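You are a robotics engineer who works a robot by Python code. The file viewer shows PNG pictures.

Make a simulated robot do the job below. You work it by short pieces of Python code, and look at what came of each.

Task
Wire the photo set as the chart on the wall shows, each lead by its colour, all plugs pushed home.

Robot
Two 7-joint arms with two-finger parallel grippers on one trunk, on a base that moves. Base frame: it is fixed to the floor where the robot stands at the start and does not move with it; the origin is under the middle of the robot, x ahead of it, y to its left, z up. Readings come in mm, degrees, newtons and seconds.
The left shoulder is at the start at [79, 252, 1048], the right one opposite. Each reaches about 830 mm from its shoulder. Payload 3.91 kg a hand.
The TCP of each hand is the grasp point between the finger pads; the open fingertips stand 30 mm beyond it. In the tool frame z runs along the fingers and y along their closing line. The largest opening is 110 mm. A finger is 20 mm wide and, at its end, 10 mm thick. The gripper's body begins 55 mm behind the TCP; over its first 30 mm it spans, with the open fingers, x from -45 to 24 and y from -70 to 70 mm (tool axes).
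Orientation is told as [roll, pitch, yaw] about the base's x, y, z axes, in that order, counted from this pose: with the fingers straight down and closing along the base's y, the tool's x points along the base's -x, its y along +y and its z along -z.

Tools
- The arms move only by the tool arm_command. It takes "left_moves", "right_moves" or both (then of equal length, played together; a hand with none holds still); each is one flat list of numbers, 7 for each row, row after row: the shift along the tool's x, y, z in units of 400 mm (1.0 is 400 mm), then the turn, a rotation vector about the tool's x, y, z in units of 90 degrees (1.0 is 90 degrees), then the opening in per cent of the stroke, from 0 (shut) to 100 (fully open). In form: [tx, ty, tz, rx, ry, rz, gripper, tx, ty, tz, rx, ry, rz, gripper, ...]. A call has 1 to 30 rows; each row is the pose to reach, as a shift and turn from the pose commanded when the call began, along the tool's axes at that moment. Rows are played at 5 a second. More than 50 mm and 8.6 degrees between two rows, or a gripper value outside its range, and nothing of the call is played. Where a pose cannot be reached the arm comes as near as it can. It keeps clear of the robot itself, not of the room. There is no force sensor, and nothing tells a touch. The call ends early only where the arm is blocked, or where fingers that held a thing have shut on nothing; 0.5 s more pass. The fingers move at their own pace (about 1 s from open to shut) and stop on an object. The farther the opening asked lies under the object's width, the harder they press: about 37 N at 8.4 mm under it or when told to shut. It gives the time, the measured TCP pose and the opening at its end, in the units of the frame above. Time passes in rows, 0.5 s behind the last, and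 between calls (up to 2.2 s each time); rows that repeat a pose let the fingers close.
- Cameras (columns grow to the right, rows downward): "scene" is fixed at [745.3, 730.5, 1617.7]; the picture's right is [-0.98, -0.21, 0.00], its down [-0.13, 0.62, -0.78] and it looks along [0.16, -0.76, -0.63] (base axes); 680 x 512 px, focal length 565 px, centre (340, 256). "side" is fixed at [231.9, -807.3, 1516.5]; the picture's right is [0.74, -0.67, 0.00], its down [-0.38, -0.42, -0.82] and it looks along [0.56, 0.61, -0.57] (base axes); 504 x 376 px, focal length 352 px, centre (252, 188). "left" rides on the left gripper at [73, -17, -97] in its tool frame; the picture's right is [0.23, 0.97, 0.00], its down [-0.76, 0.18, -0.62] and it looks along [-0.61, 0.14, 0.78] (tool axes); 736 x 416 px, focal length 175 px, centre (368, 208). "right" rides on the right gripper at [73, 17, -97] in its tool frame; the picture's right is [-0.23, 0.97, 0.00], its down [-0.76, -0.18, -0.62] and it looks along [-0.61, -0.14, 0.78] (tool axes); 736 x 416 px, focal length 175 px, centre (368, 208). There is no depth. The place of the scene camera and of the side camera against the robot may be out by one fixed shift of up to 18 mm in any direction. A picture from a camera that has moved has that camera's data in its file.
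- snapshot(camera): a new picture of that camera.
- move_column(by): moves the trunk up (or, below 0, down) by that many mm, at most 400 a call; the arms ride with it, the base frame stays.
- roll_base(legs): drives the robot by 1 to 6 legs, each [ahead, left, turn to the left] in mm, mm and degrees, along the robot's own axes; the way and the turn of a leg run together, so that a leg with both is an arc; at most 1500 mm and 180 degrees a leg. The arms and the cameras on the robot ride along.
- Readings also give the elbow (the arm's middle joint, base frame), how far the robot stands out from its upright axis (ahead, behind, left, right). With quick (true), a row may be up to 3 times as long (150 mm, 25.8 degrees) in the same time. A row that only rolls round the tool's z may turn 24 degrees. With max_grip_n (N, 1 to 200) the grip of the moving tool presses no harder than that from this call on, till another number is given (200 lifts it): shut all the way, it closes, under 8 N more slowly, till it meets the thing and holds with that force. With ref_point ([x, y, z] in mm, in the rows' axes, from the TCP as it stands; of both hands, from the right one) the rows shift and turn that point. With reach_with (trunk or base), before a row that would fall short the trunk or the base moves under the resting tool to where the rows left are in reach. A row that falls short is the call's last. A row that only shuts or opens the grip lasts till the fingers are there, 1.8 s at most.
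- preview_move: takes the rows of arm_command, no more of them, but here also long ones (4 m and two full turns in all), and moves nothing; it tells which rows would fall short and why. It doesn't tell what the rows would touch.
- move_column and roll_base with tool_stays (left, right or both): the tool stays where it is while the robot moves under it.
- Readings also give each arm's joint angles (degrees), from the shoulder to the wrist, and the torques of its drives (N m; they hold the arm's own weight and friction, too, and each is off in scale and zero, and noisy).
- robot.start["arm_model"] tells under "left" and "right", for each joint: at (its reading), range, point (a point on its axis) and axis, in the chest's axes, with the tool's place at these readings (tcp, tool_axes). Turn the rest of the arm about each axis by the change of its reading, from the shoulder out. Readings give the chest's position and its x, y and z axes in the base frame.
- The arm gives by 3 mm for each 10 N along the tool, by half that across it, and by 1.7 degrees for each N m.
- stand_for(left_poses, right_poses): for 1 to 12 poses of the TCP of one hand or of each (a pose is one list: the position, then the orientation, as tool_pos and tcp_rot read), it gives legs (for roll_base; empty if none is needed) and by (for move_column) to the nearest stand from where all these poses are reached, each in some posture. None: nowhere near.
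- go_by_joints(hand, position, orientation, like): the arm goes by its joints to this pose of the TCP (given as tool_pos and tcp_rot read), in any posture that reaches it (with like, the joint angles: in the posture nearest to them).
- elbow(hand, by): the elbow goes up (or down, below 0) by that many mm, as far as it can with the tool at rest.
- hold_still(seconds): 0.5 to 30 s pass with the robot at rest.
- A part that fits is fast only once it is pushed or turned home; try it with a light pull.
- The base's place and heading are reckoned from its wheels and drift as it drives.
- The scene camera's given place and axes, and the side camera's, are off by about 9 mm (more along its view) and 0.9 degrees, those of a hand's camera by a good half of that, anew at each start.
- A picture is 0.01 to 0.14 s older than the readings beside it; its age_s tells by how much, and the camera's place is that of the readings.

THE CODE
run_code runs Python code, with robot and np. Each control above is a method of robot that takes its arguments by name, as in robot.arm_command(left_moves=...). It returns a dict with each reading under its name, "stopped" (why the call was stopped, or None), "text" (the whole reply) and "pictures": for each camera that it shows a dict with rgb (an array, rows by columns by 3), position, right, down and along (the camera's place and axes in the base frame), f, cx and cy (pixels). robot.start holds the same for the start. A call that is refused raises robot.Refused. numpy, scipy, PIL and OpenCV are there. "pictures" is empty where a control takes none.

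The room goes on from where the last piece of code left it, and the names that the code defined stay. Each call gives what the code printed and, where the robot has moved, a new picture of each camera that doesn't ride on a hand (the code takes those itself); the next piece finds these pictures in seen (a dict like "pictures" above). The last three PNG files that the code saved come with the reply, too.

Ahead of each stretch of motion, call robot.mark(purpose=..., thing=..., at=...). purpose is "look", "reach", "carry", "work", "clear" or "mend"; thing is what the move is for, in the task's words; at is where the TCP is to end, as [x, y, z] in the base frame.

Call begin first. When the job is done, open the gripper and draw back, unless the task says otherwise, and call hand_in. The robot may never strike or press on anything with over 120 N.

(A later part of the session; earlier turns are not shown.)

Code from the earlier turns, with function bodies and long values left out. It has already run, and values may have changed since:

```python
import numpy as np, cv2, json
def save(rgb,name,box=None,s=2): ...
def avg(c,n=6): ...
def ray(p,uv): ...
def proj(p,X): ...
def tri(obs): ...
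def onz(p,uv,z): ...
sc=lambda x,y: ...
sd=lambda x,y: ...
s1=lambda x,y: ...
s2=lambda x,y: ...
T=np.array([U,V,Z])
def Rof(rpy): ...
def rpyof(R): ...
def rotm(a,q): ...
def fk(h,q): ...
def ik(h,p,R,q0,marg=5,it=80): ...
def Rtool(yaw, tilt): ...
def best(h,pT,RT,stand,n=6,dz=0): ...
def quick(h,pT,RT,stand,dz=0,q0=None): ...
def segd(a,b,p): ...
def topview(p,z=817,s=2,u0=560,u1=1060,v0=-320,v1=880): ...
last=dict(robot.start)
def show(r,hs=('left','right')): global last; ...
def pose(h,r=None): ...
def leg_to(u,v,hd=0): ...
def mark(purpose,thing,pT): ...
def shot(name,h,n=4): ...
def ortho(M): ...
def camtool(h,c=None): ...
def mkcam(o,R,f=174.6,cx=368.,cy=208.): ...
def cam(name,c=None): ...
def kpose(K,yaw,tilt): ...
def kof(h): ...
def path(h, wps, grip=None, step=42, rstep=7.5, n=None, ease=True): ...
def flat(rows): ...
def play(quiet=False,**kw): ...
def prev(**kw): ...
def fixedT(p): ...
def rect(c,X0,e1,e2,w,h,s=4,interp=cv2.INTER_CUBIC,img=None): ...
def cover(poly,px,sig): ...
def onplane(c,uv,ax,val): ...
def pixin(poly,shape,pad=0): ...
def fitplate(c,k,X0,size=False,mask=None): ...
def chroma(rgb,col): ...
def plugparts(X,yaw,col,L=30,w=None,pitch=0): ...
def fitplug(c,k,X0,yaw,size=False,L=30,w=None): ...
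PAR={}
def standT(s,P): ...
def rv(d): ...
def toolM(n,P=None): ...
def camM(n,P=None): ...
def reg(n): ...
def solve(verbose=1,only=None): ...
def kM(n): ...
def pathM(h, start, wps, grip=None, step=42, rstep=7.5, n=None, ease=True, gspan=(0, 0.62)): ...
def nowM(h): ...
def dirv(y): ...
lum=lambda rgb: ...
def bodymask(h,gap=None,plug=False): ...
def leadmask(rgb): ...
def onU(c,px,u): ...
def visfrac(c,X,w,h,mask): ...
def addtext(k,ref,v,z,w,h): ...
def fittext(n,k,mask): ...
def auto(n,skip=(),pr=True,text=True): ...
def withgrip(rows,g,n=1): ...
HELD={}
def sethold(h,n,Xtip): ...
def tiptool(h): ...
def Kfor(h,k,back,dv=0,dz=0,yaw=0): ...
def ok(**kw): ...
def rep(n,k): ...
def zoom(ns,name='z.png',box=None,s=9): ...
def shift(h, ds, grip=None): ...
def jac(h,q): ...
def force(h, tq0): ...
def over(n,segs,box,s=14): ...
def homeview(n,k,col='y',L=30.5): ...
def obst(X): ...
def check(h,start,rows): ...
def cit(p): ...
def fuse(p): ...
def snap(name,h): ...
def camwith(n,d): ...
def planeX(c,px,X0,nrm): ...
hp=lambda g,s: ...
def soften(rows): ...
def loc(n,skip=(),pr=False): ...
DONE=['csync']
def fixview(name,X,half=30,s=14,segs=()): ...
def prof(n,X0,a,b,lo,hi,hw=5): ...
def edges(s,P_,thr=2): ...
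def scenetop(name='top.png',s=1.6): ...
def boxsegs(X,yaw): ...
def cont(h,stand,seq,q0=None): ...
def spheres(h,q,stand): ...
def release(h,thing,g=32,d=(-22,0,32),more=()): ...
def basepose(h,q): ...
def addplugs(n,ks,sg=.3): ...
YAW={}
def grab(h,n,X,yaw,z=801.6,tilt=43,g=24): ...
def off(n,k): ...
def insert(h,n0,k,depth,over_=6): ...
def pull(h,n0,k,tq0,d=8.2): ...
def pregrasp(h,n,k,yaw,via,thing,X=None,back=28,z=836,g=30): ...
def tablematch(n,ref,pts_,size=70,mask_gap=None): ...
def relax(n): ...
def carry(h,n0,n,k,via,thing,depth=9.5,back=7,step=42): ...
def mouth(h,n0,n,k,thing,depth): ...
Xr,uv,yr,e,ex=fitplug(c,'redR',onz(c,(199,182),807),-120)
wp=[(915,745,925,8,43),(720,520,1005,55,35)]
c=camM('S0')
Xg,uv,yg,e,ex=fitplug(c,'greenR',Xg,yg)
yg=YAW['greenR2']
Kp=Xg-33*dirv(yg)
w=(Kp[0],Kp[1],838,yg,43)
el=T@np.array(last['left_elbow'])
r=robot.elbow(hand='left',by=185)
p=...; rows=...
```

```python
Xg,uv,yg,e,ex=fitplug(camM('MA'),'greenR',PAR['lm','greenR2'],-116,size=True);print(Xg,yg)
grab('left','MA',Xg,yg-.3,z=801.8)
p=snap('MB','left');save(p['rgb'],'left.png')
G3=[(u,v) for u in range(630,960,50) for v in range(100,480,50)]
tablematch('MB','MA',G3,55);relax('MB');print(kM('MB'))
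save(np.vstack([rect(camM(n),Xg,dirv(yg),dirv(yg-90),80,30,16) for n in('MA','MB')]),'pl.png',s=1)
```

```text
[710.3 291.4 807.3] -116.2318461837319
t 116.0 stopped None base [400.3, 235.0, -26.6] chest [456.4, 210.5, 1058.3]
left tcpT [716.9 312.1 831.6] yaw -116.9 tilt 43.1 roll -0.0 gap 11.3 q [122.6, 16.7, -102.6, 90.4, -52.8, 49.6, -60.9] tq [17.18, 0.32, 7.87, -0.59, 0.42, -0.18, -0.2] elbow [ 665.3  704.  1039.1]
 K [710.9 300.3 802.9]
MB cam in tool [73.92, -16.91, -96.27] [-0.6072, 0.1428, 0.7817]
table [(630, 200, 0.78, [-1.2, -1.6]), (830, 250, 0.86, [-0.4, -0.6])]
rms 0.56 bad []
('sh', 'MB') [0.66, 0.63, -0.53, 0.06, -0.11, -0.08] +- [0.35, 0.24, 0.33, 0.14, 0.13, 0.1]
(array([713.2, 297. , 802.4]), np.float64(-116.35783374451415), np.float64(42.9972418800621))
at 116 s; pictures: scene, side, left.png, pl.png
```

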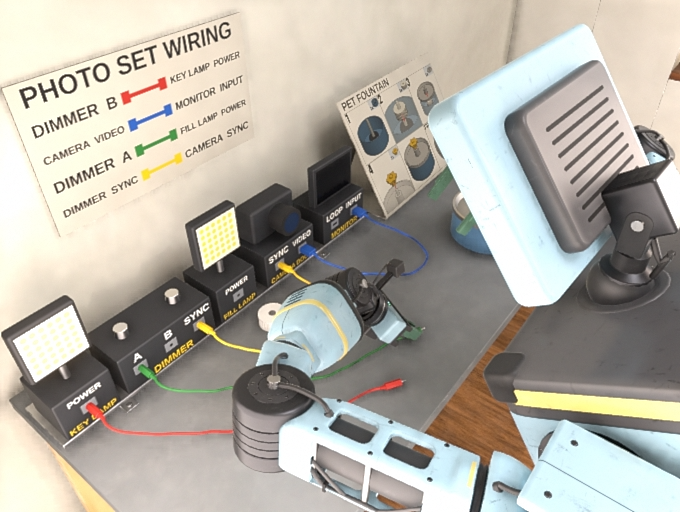

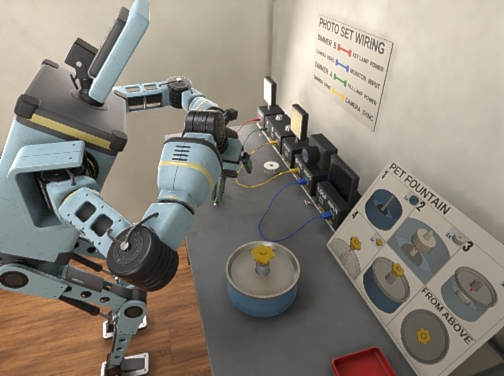

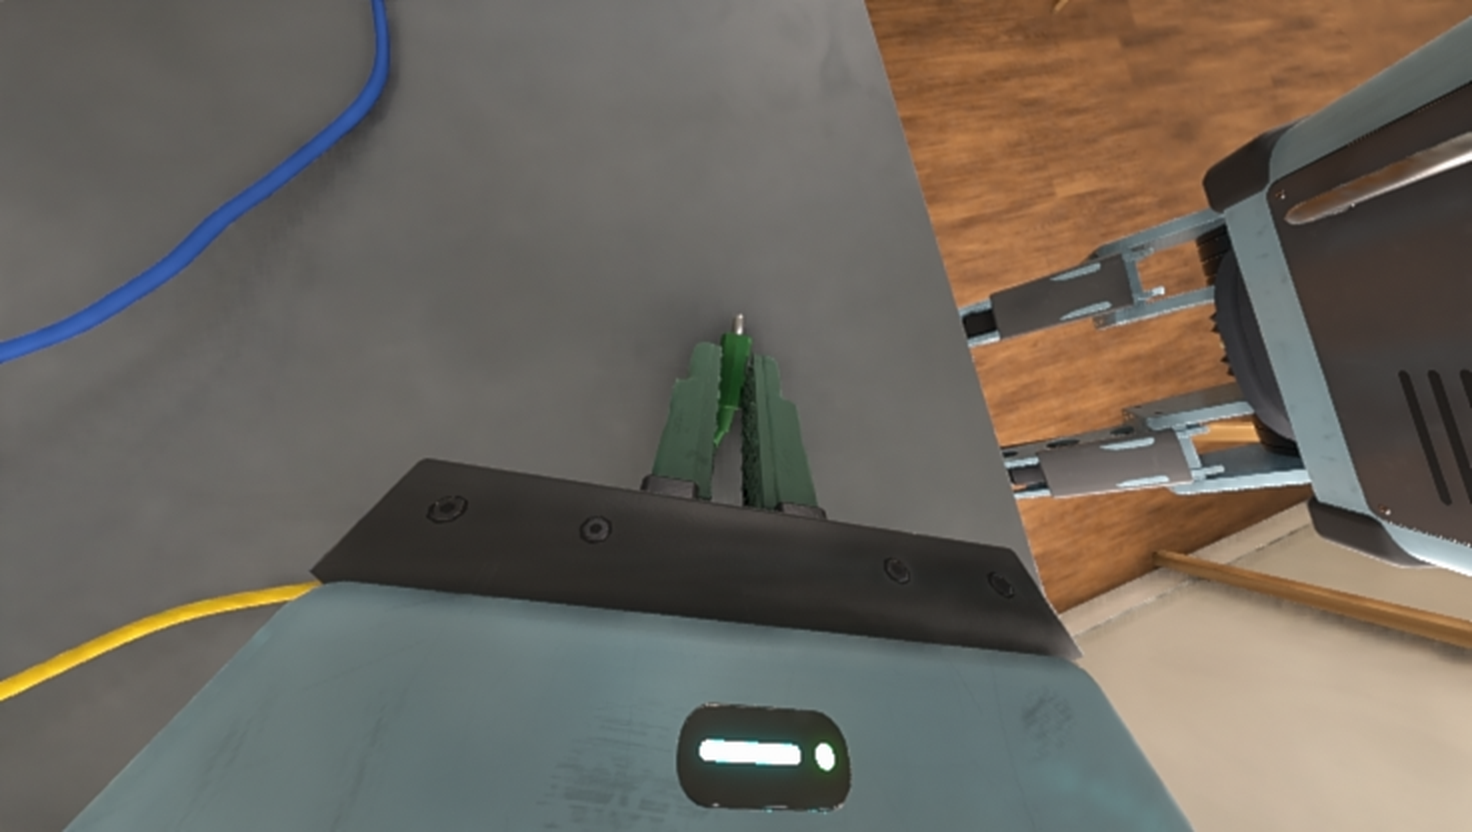

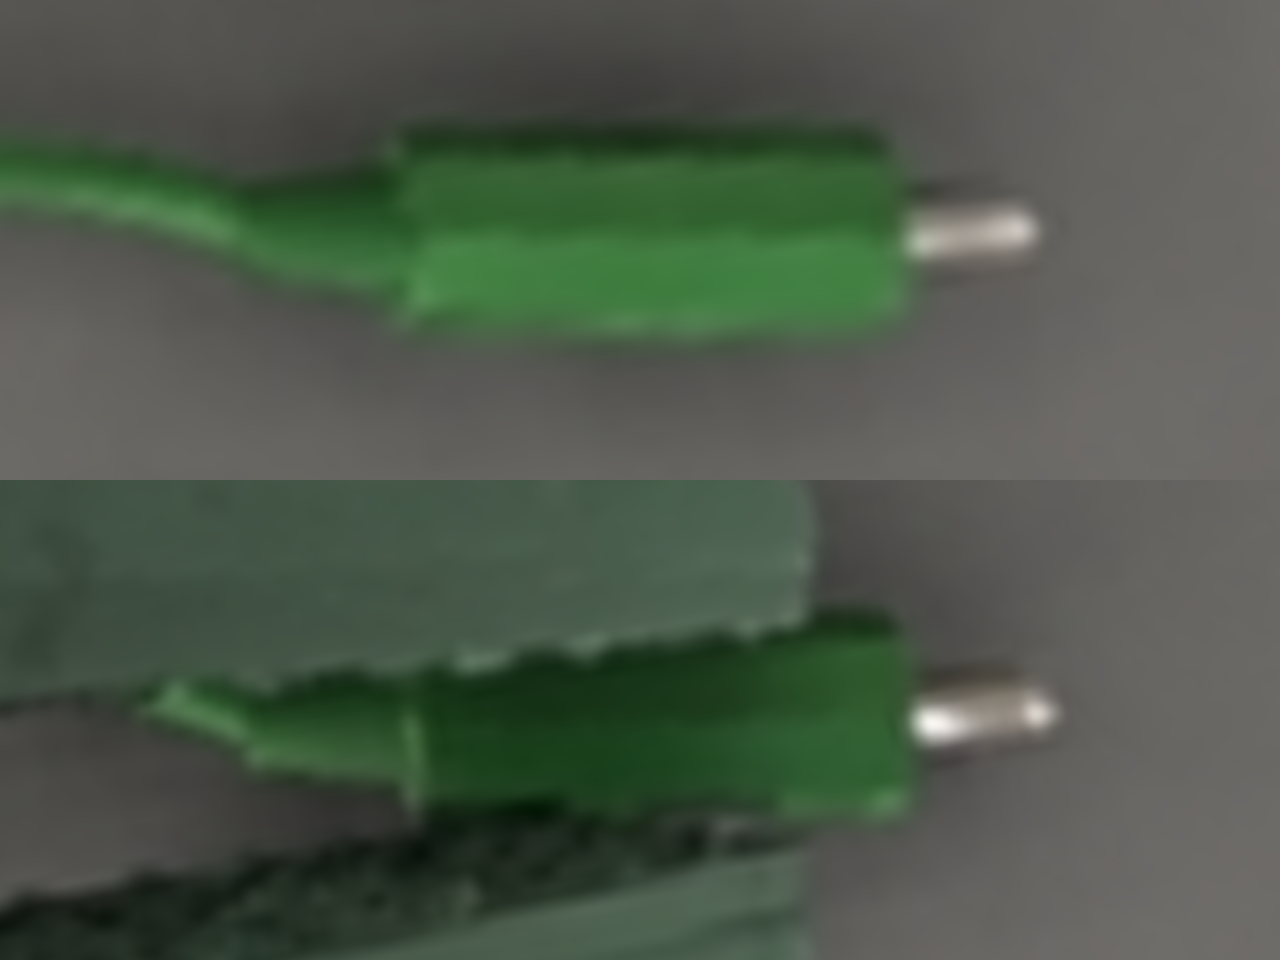

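```python
sethold('left','MB',Xg+25.8*dirv(yg)-.5*dirv(yg-90));HELD['left']=(*HELD['left'],-0.5);print(tiptool('left'))
K=kM('MB')[0]
carry('left','MB','MC','fill',[(K[0]+6,K[1]+8,835,-112),(810,390,880,-50),(915,455,862,-6)],'green lead plug to FILL LAMP POWER',back=10)
```

```text
(array([16.6, -0.5, 48.8]), np.float64(42.9972418800621))
rows 18 joint margin 31 {'f_filter': 19, 'f_dev': 28, 'f_table': 21}
every row is in reach
t 120.5 stopped None base [400.4, 235.0, -26.6] chest [457.8, 208.5, 1056.3]
left tcpT [963.3 448.4 872.9] yaw -1.0 tilt 42.8 roll 0.3 gap 11.3 q [136.7, 13.2, -117.4, 79.1, -117.2, 53.9, 81.8] tq [19.39, 1.76, 7.27, -3.01, -0.53, -0.15, -0.1] elbow [ 663.4  691.8 1110.7]
 K [976.4 448.1 844.1]
MC cam in tool [73.27, -17.2, -97.32] [-0.6053, 0.1418, 0.7832]
MC [('loop', [-0.1, 1.3], 6), ('fill', [-1.4, 2.1], 7), ('B', [-3.5, 2.5], 8), ('tLOOP', [-0.6, 1.1], 0.59), ('tVIDEO', [-0.3, 1.5], 0.56), ('tMON', [-3.6, -2.4], 0.99), ('tTOR', [1.0, -14.6], 0.7), ('tSYNCc', [-0.6, 1.5], 0.38), ('tCAM', [-9.7, 1.1], 0.95), ('tFILL', [-1.5, 2.2], 0.58), ('tDIM', [-2.1, -2.7], 0.99), ('tMER', [-2.1, -4.3], 0.95), ('tSYNCd', [-2.5, 2.0], 0.22), ('tB', [-3.4, 2.2], 0.14), ('tPOWf', [-1.5, 1.7], 0.24)]
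rms 0.39 bad []
('st', 3) [3.22, -0.9, 0.66] +- [0.48, 0.46, 0.08]
('sh', 'MC') [-0.51, 0.81, -0.66, -0.02, 0.04, 0.03] +- [0.5, 0.49, 0.13, 0.02, 0.13, 0.08]
MC tip - socket [-8.22, -2.9, -1.8] yaw -0.29 pitch -0.24 roll 0.31
at 120 s; pictures: scene, side, left.png, z.png
```

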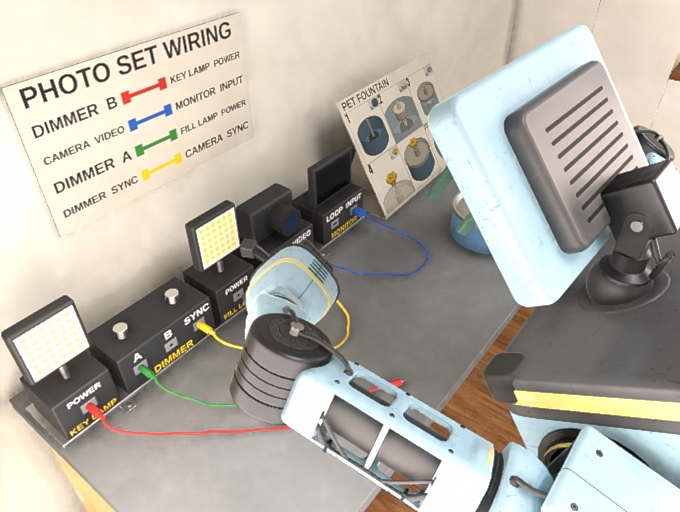

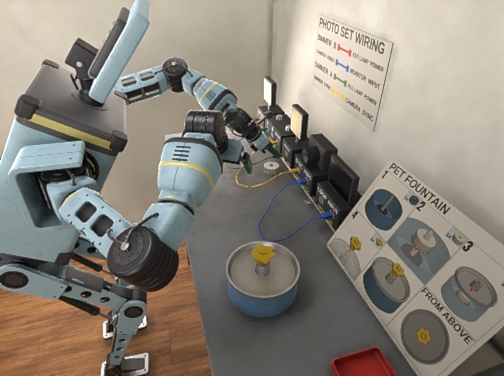

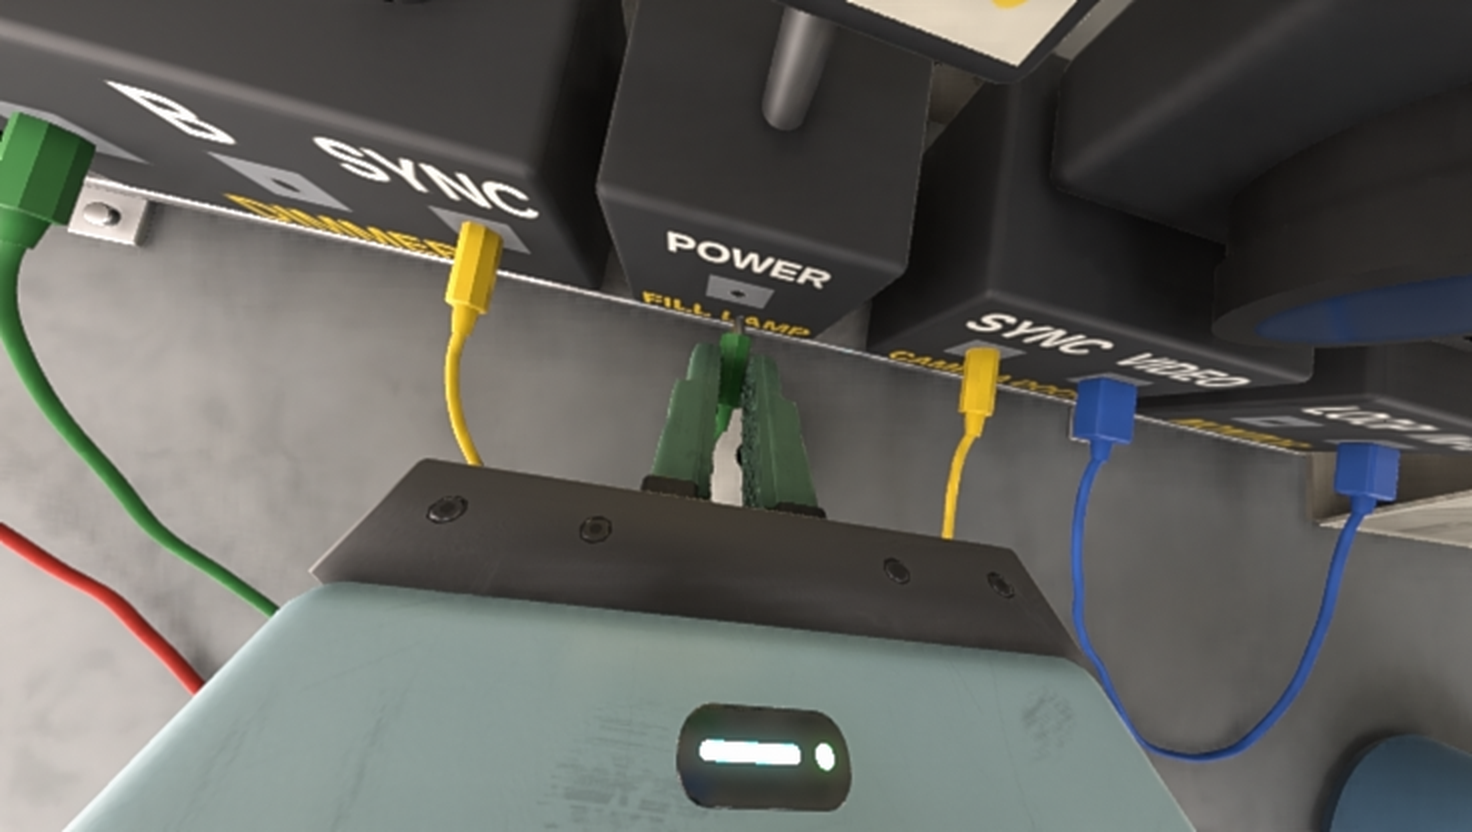

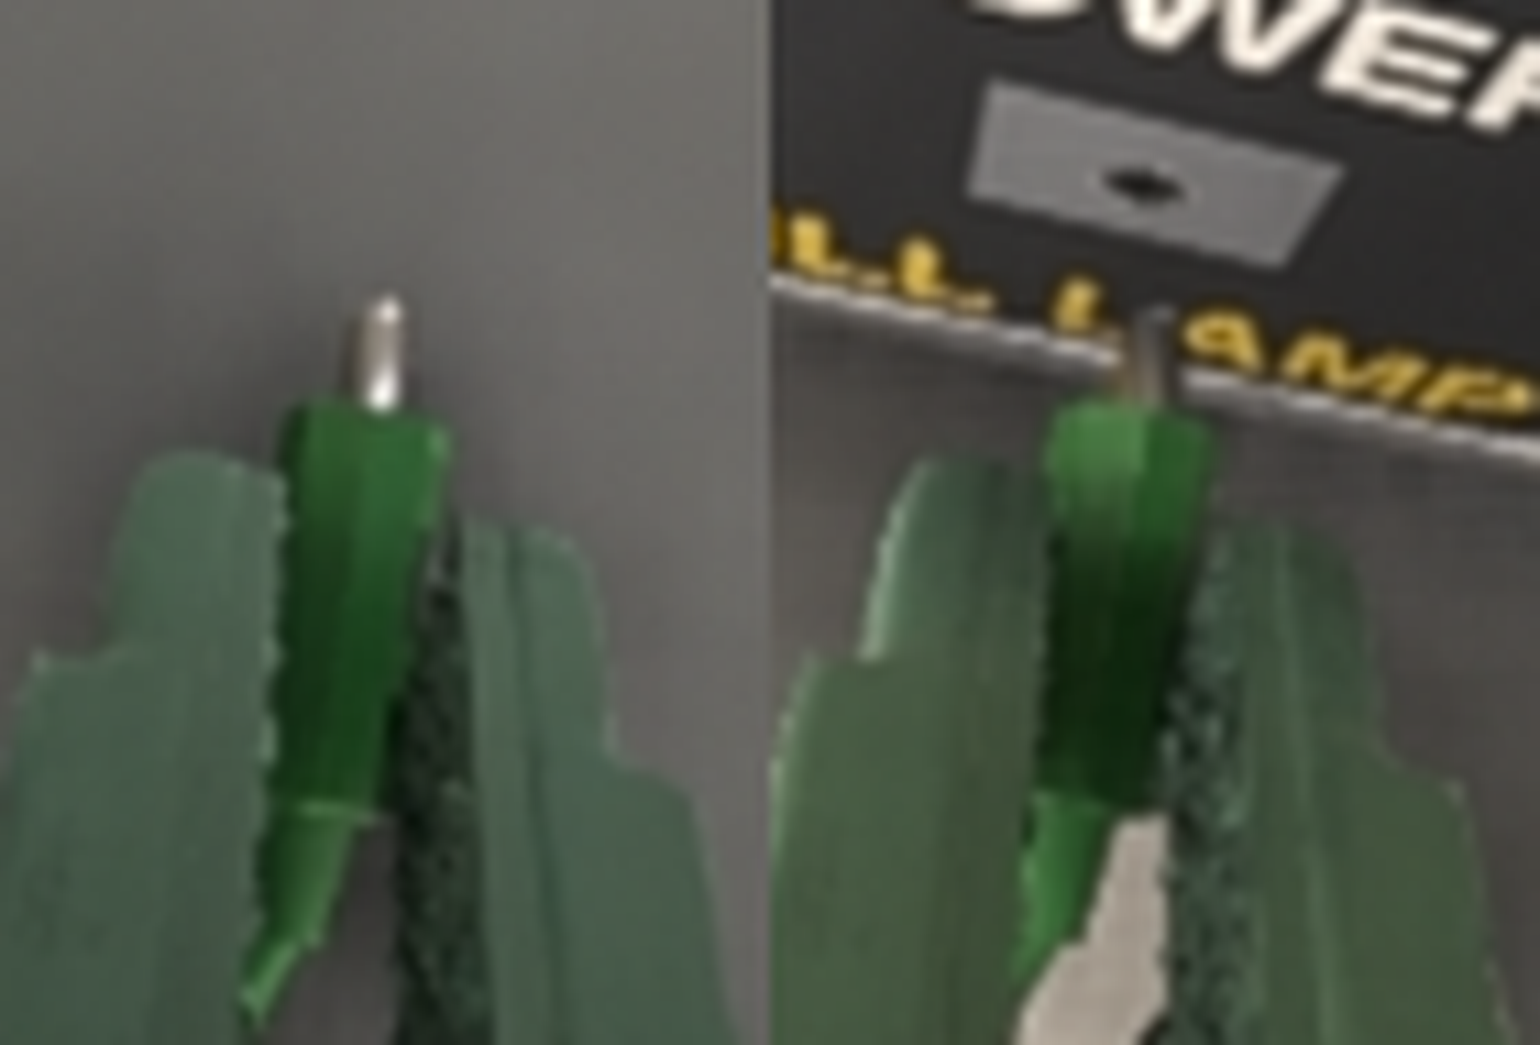

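```python
if mouth('left','MC','MD','fill','green lead plug into FILL LAMP POWER',9.5): tq0=insert('left','MD','fill',10,7)
```

```text
t 121.3 stopped None base [400.4, 235.0, -26.6] chest [457.8, 208.5, 1056.4]
left tcpT [968.6 453.  873.9] yaw -0.5 tilt 43.2 roll 0.1 gap 11.3 q [136.5, 13.0, -117.4, 77.8, -117.1, 53.8, 81.1] tq [19.76, 1.29, 7.33, -3.16, -0.55, 0.04, -0.06] elbow [ 664.9  686.5 1109.8]
 K [981.8 452.9 845.2]
MD cam in tool [74.39, -17.64, -97.12] [-0.6075, 0.1419, 0.7816]
rms 0.36 bad []
('st', 3) [3.2, -1.01, 0.64] +- [0.43, 0.4, 0.07]
('sh', 'MD') [0.01, -0.27, -0.06, -0.02, 0.02, -0.02] +- [0.42, 0.42, 0.13, 0.02, 0.14, 0.07]
MD tip - socket [-1.87, 1.16, 0.42] yaw 0.15 pitch 0.18 roll 0.09
t 122.2 stopped None base [400.3, 235.0, -26.5] chest [457.5, 208.9, 1056.4]
left tcpT [973.1 451.8 873.8] yaw -0.1 tilt 43.1 roll -0.1 gap 11.3 q [136.0, 12.3, -117.1, 75.8, -116.3, 53.6, 79.7] tq [20.92, 0.98, 8.09, -3.93, -0.78, -0.46, -0.22] elbow [ 664.9  680.5 1103.6]
 K [986.3 451.8 845.1]
force [ 2.8 -1.5  0.7] res [0.16, 0.07, 0.04, -0.18, 0.16, -0.06, -0.16]
MD1 cam in tool [74.06, -17.03, -95.56] [-0.6084, 0.1428, 0.7807]
rms 0.38 bad []
('st', 3) [3.1, -1.03, 0.61] +- [0.4, 0.35, 0.06]
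('sh', 'MD1') [-0.03, 0.08, 0.29, -0.09, 0.03, -0.21] +- [0.37, 0.38, 0.12, 0.02, 0.14, 0.07]
MD1 tip - socket [3.0, 0.11, -0.04] yaw 0.26 pitch 0.06 roll 0.02
t 123.2 stopped None base [400.3, 235.0, -26.5] chest [456.4, 210.2, 1058.1]
left tcpT [981.3 451.  874.5] yaw -0.3 tilt 42.6 roll -0.2 gap 11.3 q [135.2, 11.4, -116.6, 72.7, -114.7, 53.0, 76.9] tq [21.32, 2.26, 7.29, -6.45, -1.73, -0.98, -0.2] elbow [ 663.   678.8 1104.7]
 K [994.3 451.1 845.6]
force [13.4 -2.4 -2.3] res [0.45, 0.05, -0.1, -0.15, 0.18, -0.09, -0.14]
MD2 cam in tool [73.15, -18.43, -95.53] [-0.6064, 0.1417, 0.7825]
rms 0.37 bad []
('st', 3) [3.02, -1.0, 0.59] +- [0.37, 0.32, 0.06]
('sh', 'MD2') [-0.19, 0.18, 0.23, -0.12, 0.03, -0.1] +- [0.34, 0.34, 0.11, 0.02, 0.14, 0.06]
MD2 tip - socket [10.58, 0.18, -0.08] yaw 0.19 pitch -0.44 roll -0.10
at 123 s; pictures: scene, side, z.png
```

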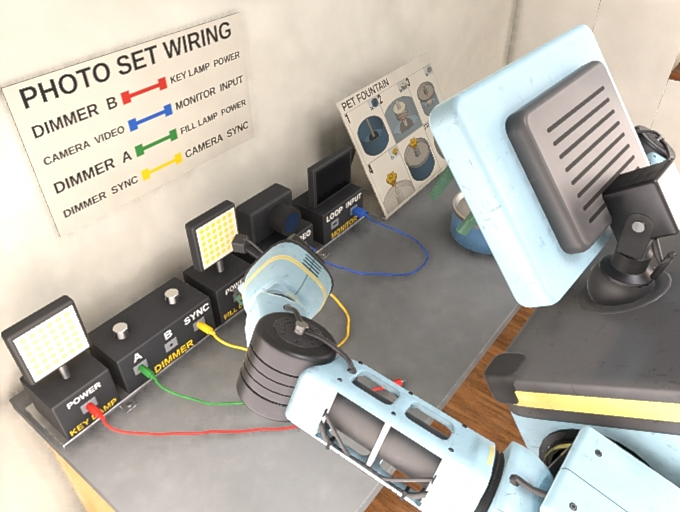

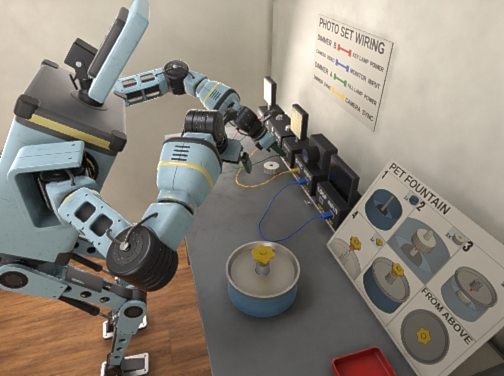

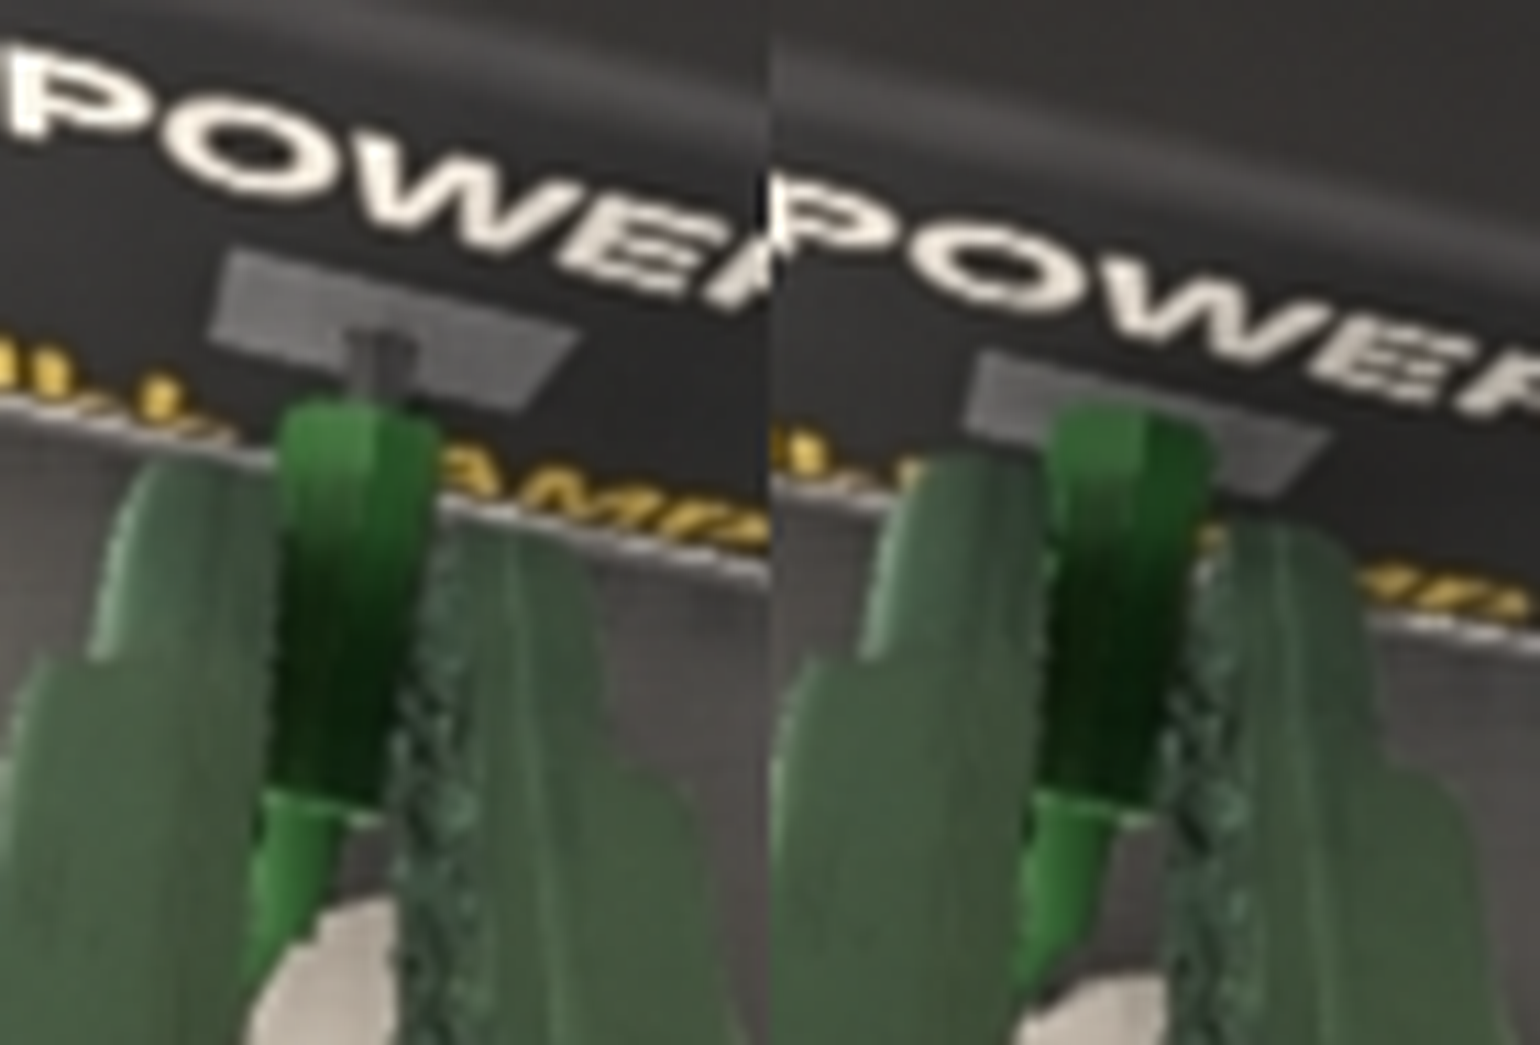

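```python
held=pull('left','MD','fill',tq0,8.8);print(held)
p=snap('RP','right');save(p['rgb'],'right.png');loc('RP',DONE+['fill'])
Xr,uv,yr,e,ex=fitplug(camM('RP'),'redR',PAR['lm','redR2'],yr,size=True);print(Xr,yr,e,ex)
if held and np.linalg.norm(Xr-PAR['lm','redR2'])<12:
    PAR['lm','redR2']=Xr.copy()
    DONE.append('fill');release('left','green lead plug in FILL LAMP POWER',g=30)
    if pregrasp('left','ME','redR2',yr,[(890,455,895,-22,43)],'red lead, right plug'):
        Xr,uv,yr,e,ex=fitplug(camM('ME'),'redR',Xr,yr,size=True);print(Xr,yr,e,ex,kM('ME'))
        save(rect(camM('ME'),Xr,dirv(yr),dirv(yr-90),80,30,16),'pl.png',s=1)
```

```text
t 123.9 stopped None base [400.6, 234.8, -26.6] chest [460.0, 208.4, 1057.9]
left tcpT [980.9 451.1 875. ] yaw -0.5 tilt 43.6 roll 0.1 gap 11.3 q [135.5, 12.0, -116.8, 74.5, -116.8, 53.1, 79.1] tq [19.54, 0.34, 7.02, -1.56, 0.33, 0.12, -0.19] elbow [ 663.9  682.3 1106.8]
 K [994.3 451.  846.4]
force [-5.5  0.1  0. ] res [0.85, -0.01, -0.28, -0.12, 0.18, -0.11, -0.13]
MD3 cam in tool [73.21, -17.83, -95.75] [-0.6063, 0.1395, 0.7829]
rms 0.38 bad []
('st', 3) [3.0, -0.93, 0.6] +- [0.35, 0.3, 0.05]
('sh', 'MD3') [-0.17, 0.41, -0.97, 0.05, 0.05, -0.0] +- [0.31, 0.32, 0.11, 0.02, 0.14, 0.06]
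MD3 tip - socket [10.45, 0.2, 0.08] yaw 0.12 pitch 0.54 roll 0.02
True
RP cam in tool [73.33, 16.91, -97.47] [-0.6066, -0.1422, 0.7822]
rms 0.37 bad []
('st', 3) [2.99, -0.99, 0.59] +- [0.34, 0.29, 0.05]
('sh', 'RP') [0.09, -0.42, -0.08, 0.01, -0.02, -0.13] +- [0.65, 0.62, 0.63, 0.11, 0.1, 0.1]
[671.7 418.7 807.3] -123.17436946672755 4.595807908870351 [ 1.2 26.6 10.4]
t 125.2 stopped None base [400.3, 235.0, -26.6] chest [457.9, 208.8, 1057.2]
left tcpT [956.  451.9 906.6] yaw -0.4 tilt 43.3 roll -0.4 gap 33.0 q [139.8, 14.7, -115.2, 81.9, -115.5, 57.5, 80.4] tq [19.49, 0.95, 7.52, -3.23, -0.39, -0.12, -0.17] elbow [ 656.3  695.8 1128.8]
 K [969.2 452.  877.9]
rows 18 joint margin 27 {'f_filter': 56, 'f_dev': 45, 'f_table': 35}
every row is in reach
t 129.5 stopped None base [400.3, 235.0, -26.6] chest [457.8, 208.8, 1058.4]
left tcpT [695.8 461.3 864.2] yaw -123.8 tilt 43.2 roll 0.2 gap 33.0 q [124.6, 39.9, -99.4, 104.3, -49.5, 63.3, -72.4] tq [16.78, 0.97, 8.16, 0.11, 0.71, -0.14, -0.09] elbow [ 613.2  831.6 1049. ]
 K [688.4 450.3 835.5]
ME cam in tool [72.71, -18.53, -98.49] [-0.6061, 0.1443, 0.7823]
[672.4 418.8 807.3] -121.06755159994677 10.205380817261432 [ 1.3 28.9 11.4] (array([689.4, 447.3, 835.9]), np.float64(-123.21833270207782), np.float64(43.20039192613925))
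at 129 s; pictures: scene, side, right.png, left.png, pl.png
```

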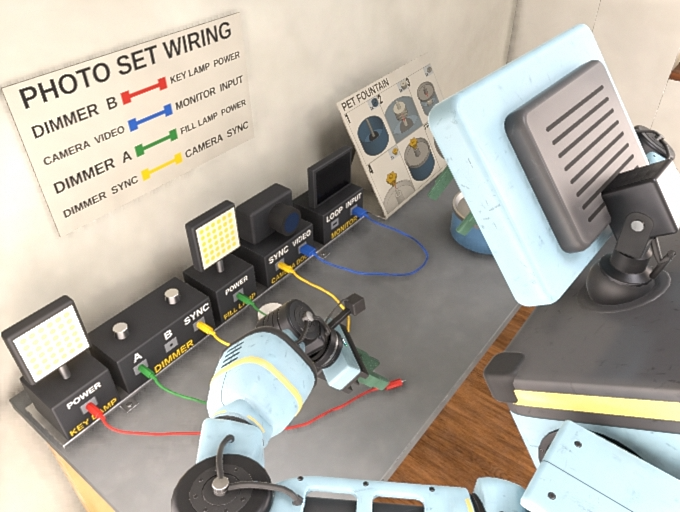

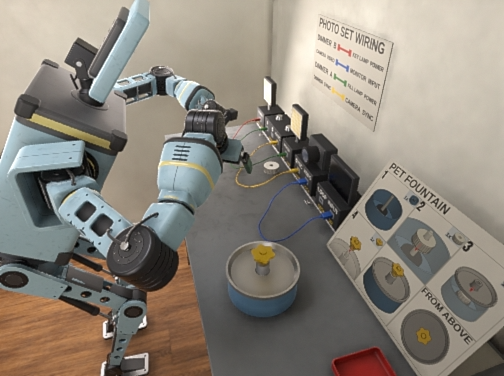

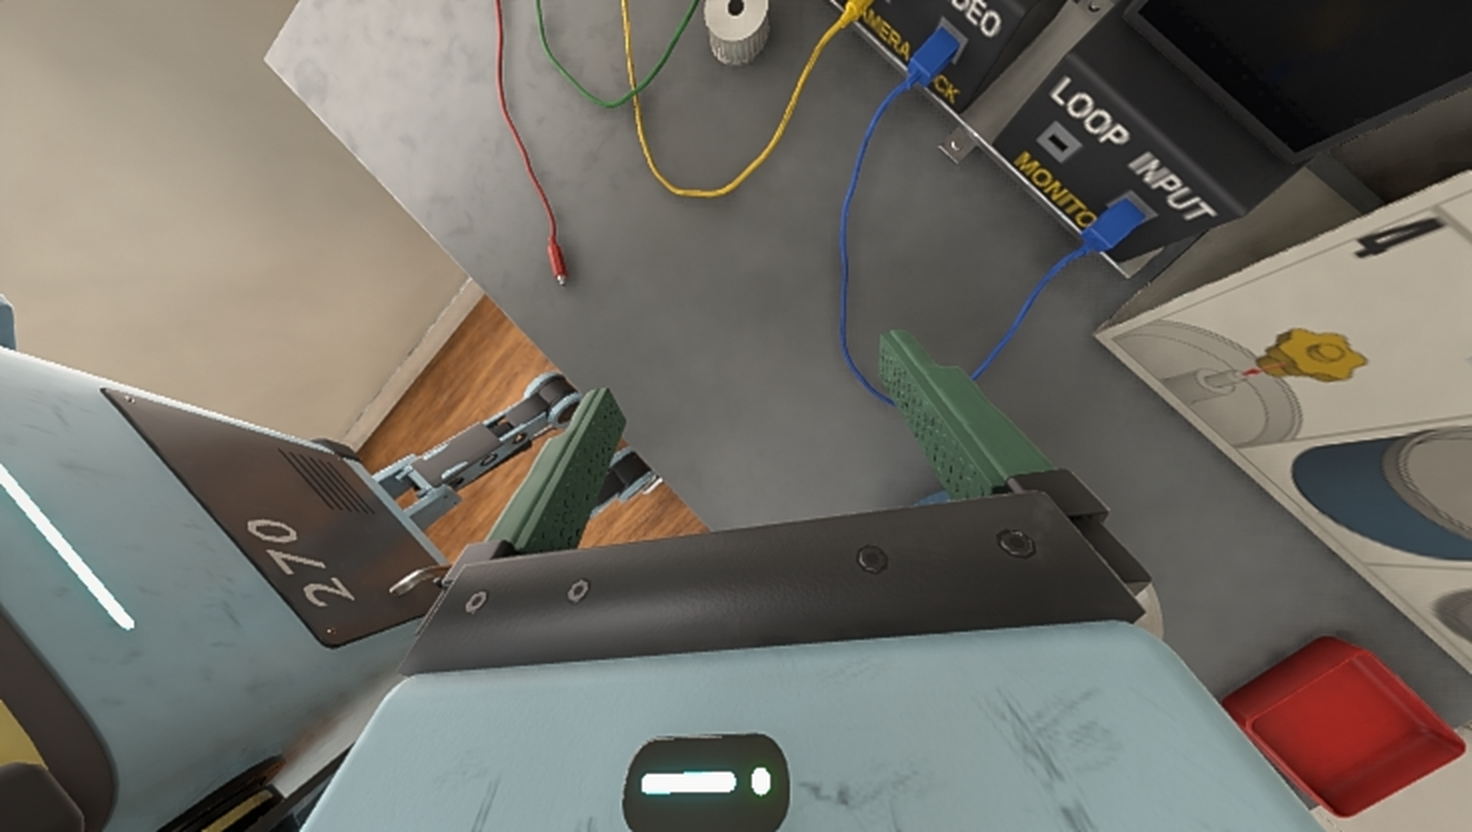

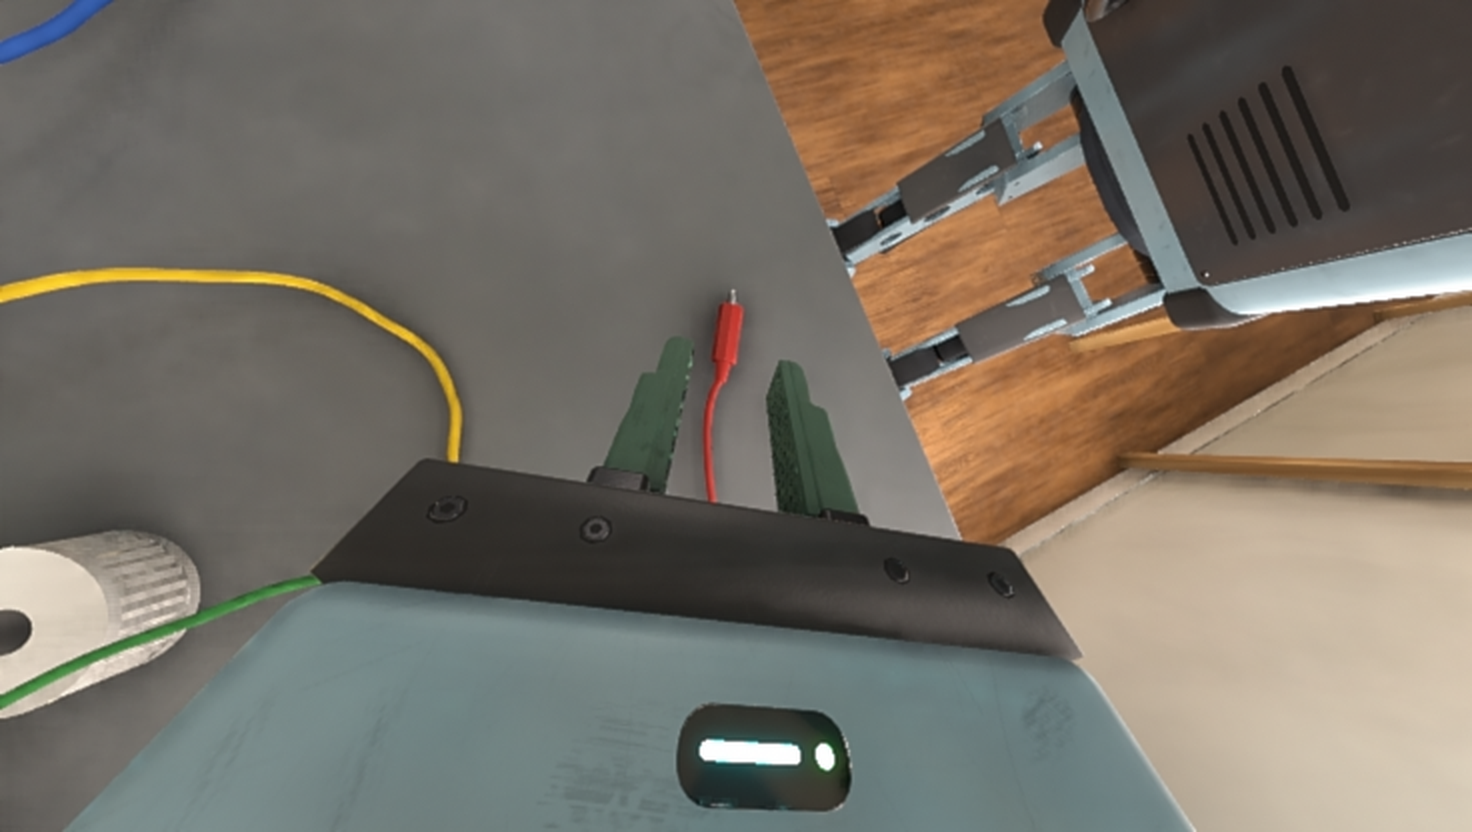

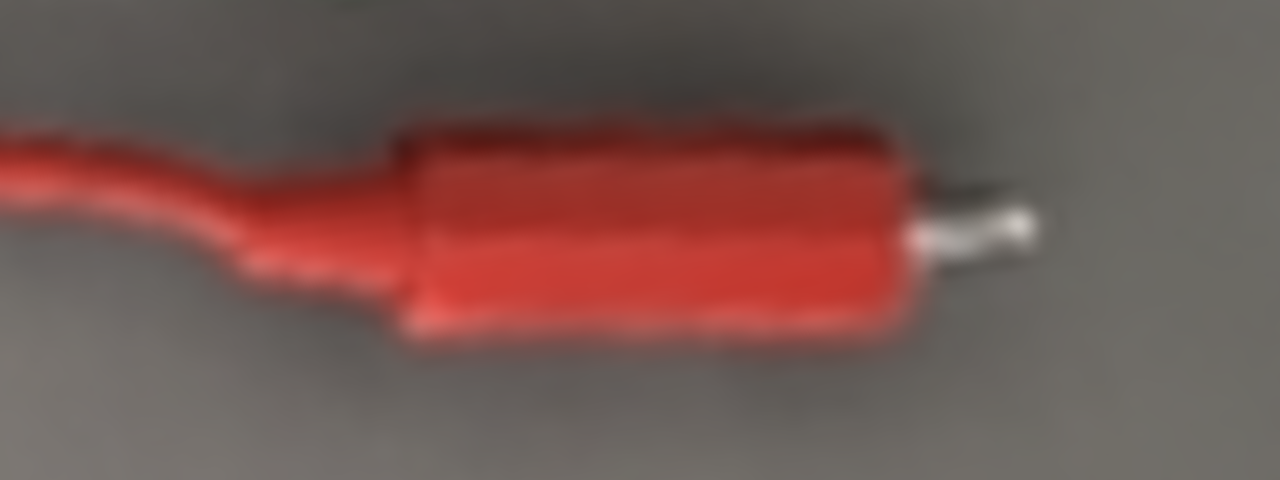

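```python
grab('left','ME',Xr,yr-.3,z=801.7)
p=snap('MF','left');save(p['rgb'],'left.png')
G4=[(u,v) for u in range(630,960,40) for v in range(220,560,40)]
print(kM('MF'));tablematch('MF','ME',G4,55);relax('MF');print(kM('MF'))
save(np.vstack([rect(camM(n),Xr,dirv(yr),dirv(yr-90),80,30,16) for n in('ME','MF')]),'pl.png',s=1)
```

```text
t 131.2 stopped None base [400.4, 235.0, -26.6] chest [457.8, 209.0, 1058.4]
left tcpT [681.1 436.6 828.9] yaw -122.1 tilt 42.9 roll -0.1 gap 11.2 q [121.6, 37.6, -101.6, 107.0, -54.8, 55.8, -68.3] tq [15.8, 1.24, 8.17, 0.13, 0.64, -0.19, -0.2] elbow [ 616.2  818.7 1035.2]
 K [674.2 425.4 800.1]
MF cam in tool [74.59, -17.81, -98.43] [-0.6078, 0.1424, 0.7812]
(array([674.9, 421.9, 801.1]), np.float64(-121.5448954490264), np.float64(42.90004351607779))
table [(630, 300, 0.79, [-1.2, -1.3]), (790, 300, 0.81, [-0.4, -1.2]), (830, 260, 0.81, [-0.6, -1.7])]
rms 0.55 bad []
('sh', 'MF') [0.56, 0.68, -0.49, 0.05, -0.06, 0.1] +- [0.36, 0.29, 0.41, 0.13, 0.1, 0.09]
(array([675.5, 422.6, 800.6]), np.float64(-121.44115588498711), np.float64(42.83099469415736))
at 131 s; pictures: scene, side, left.png, pl.png
```

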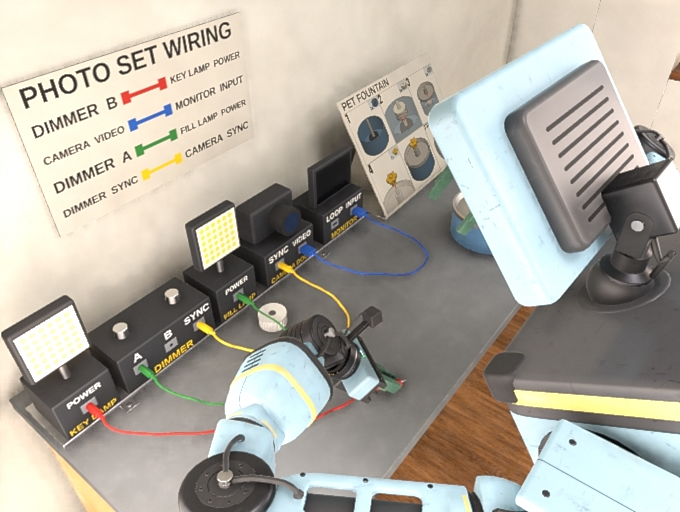

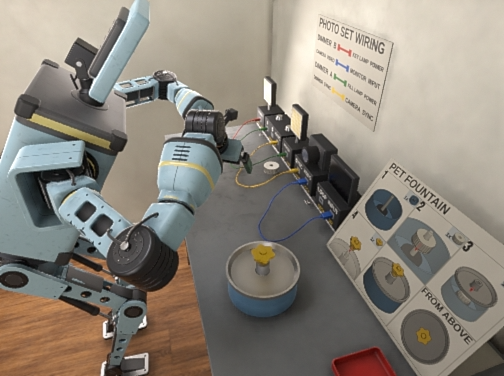

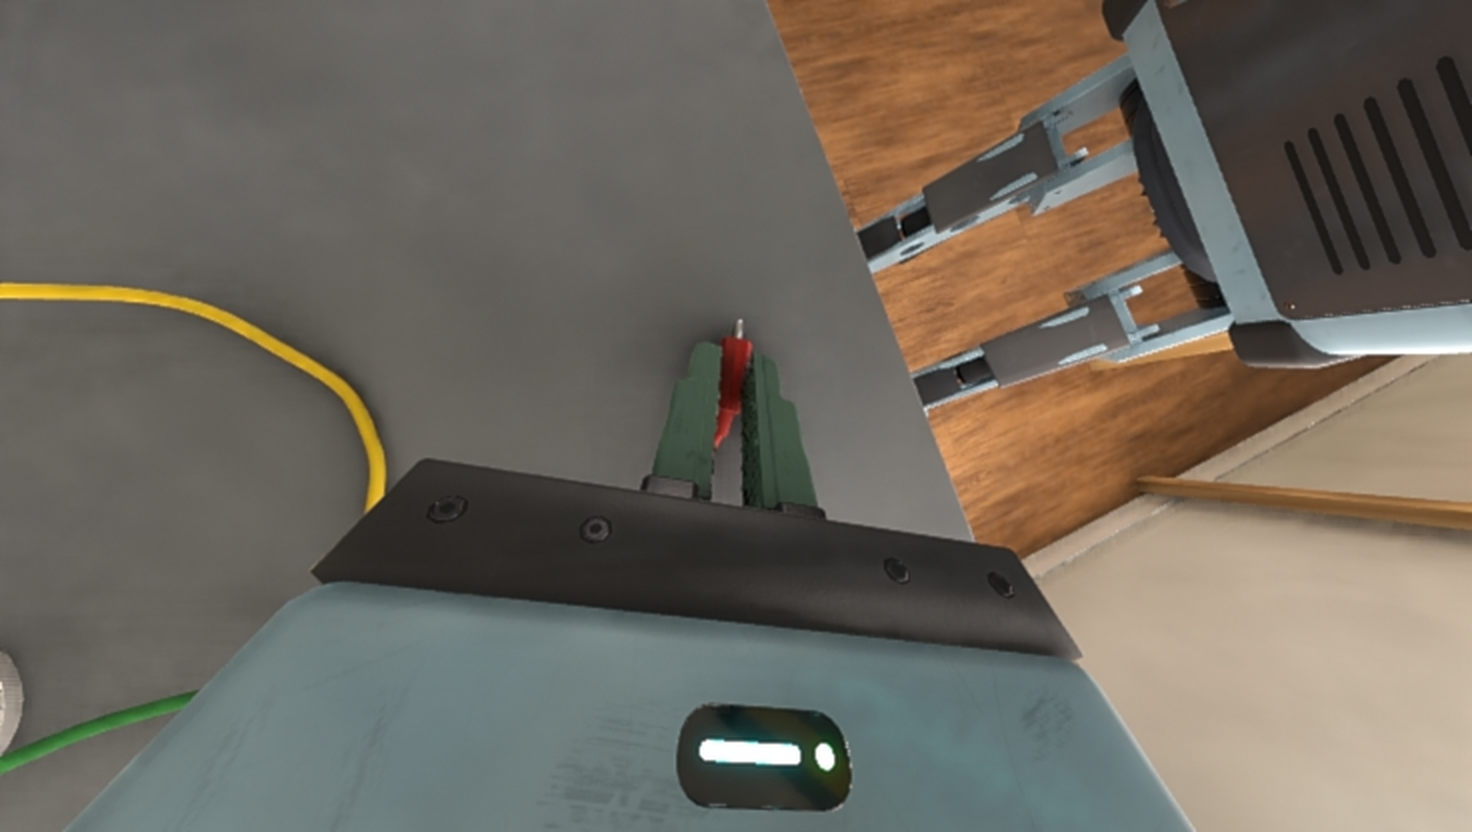

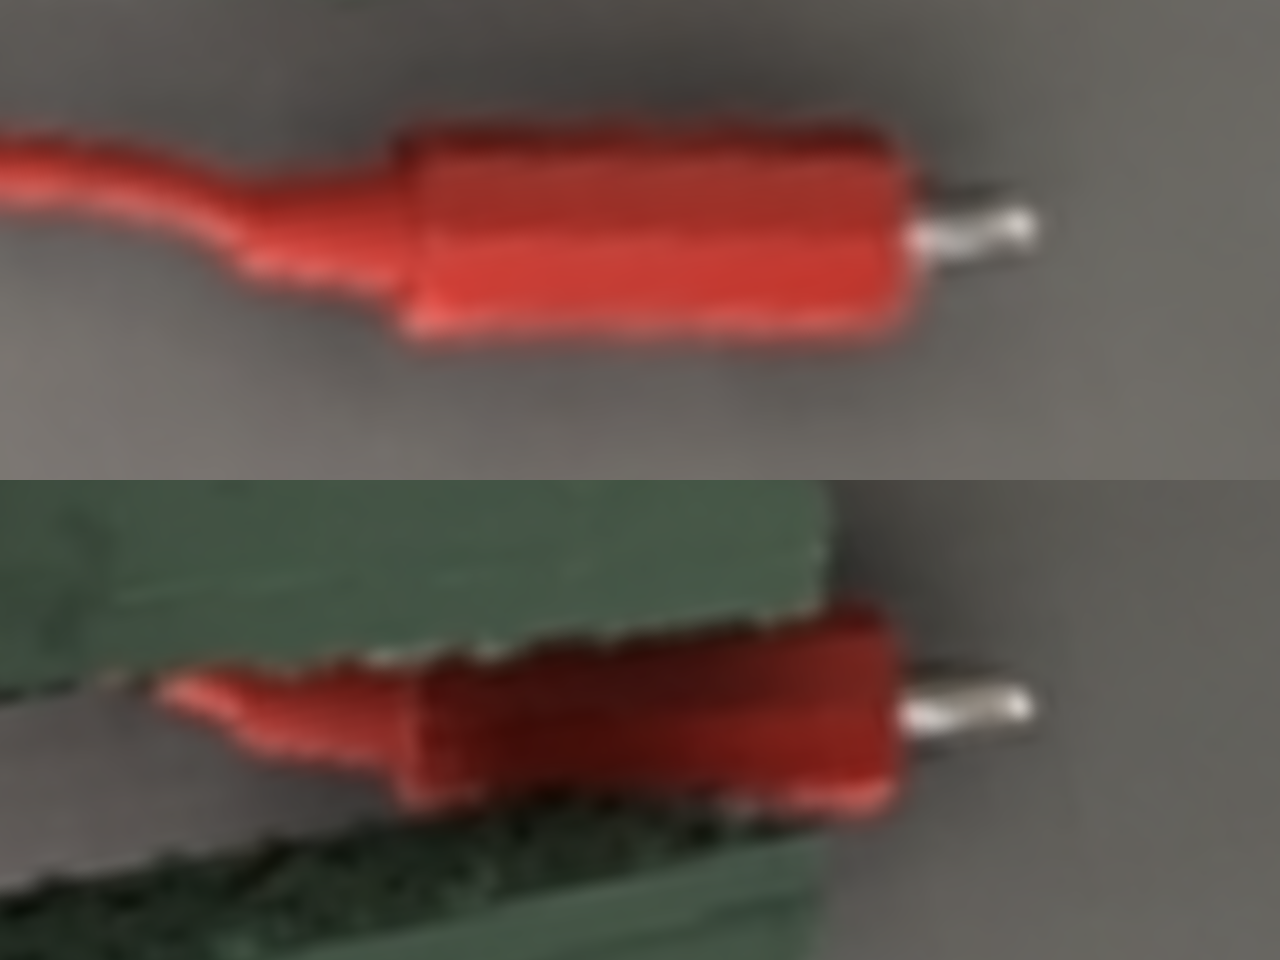

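```python
sethold('left','MF',Xr+24.5*dirv(yr)-.8*dirv(yr-90));HELD['left']=(*HELD['left'],-0.6);print(tiptool('left'))
K=kM('MF')[0]
carry('left','MF','MG','B',[(K[0]+6,K[1]+8,835,-117),(795,550,882,-50),(915,616,862,-6)],'red lead plug to DIMMER B',back=10)
```

```text
(array([15.8, -0.2, 45.6]), np.float64(42.83099469415736))
rows 19 joint margin 23 {'f_dev': 25, 'f_table': 19}
every row is in reach
t 135.6 stopped None base [400.3, 235.0, -26.6] chest [459.2, 208.4, 1057.0]
left tcpT [963.3 616.6 874.3] yaw -0.7 tilt 43.0 roll -0.1 gap 11.1 q [136.8, 37.3, -115.9, 89.5, -120.5, 49.0, 69.1] tq [18.73, -0.31, 7.76, -2.08, -0.43, -0.19, -0.15] elbow [ 617.2  817.6 1099.2]
 K [976.4 616.4 845.5]
MG cam in tool [73.62, -17.0, -97.03] [-0.6058, 0.1433, 0.7826]
MG [('B', [-0.3, 0.8], 8), ('tDOCK', [6.4, -2.3], 0.94), ('tSYNCc', [1.2, 1.1], 0.59), ('tCAM', [-6.9, -1.9], 0.92), ('tDIM', [-0.4, 0.5], 0.7), ('tMER', [-0.3, 0.4], 0.81), ('tSYNCd', [-0.4, 0.9], 0.28), ('tB', [-0.5, 0.8], 0.17), ('tA', [-0.3, 0.6], 0.3), ('tPOWf', [0.1, 0.9], 0.42), ('tPOWk', [-0.0, 0.5], 0.44)]
rms 0.38 bad []
('st', 3) [3.03, -0.87, 0.58] +- [0.3, 0.25, 0.04]
('sh', 'MG') [-0.04, 0.39, -0.81, -0.06, 0.04, -0.07] +- [0.31, 0.27, 0.18, 0.06, 0.14, 0.06]
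MG tip - socket [-11.84, -0.56, 1.44] yaw -0.22 pitch 0.13 roll -0.01
at 136 s; pictures: scene, side, left.png, z.png
```

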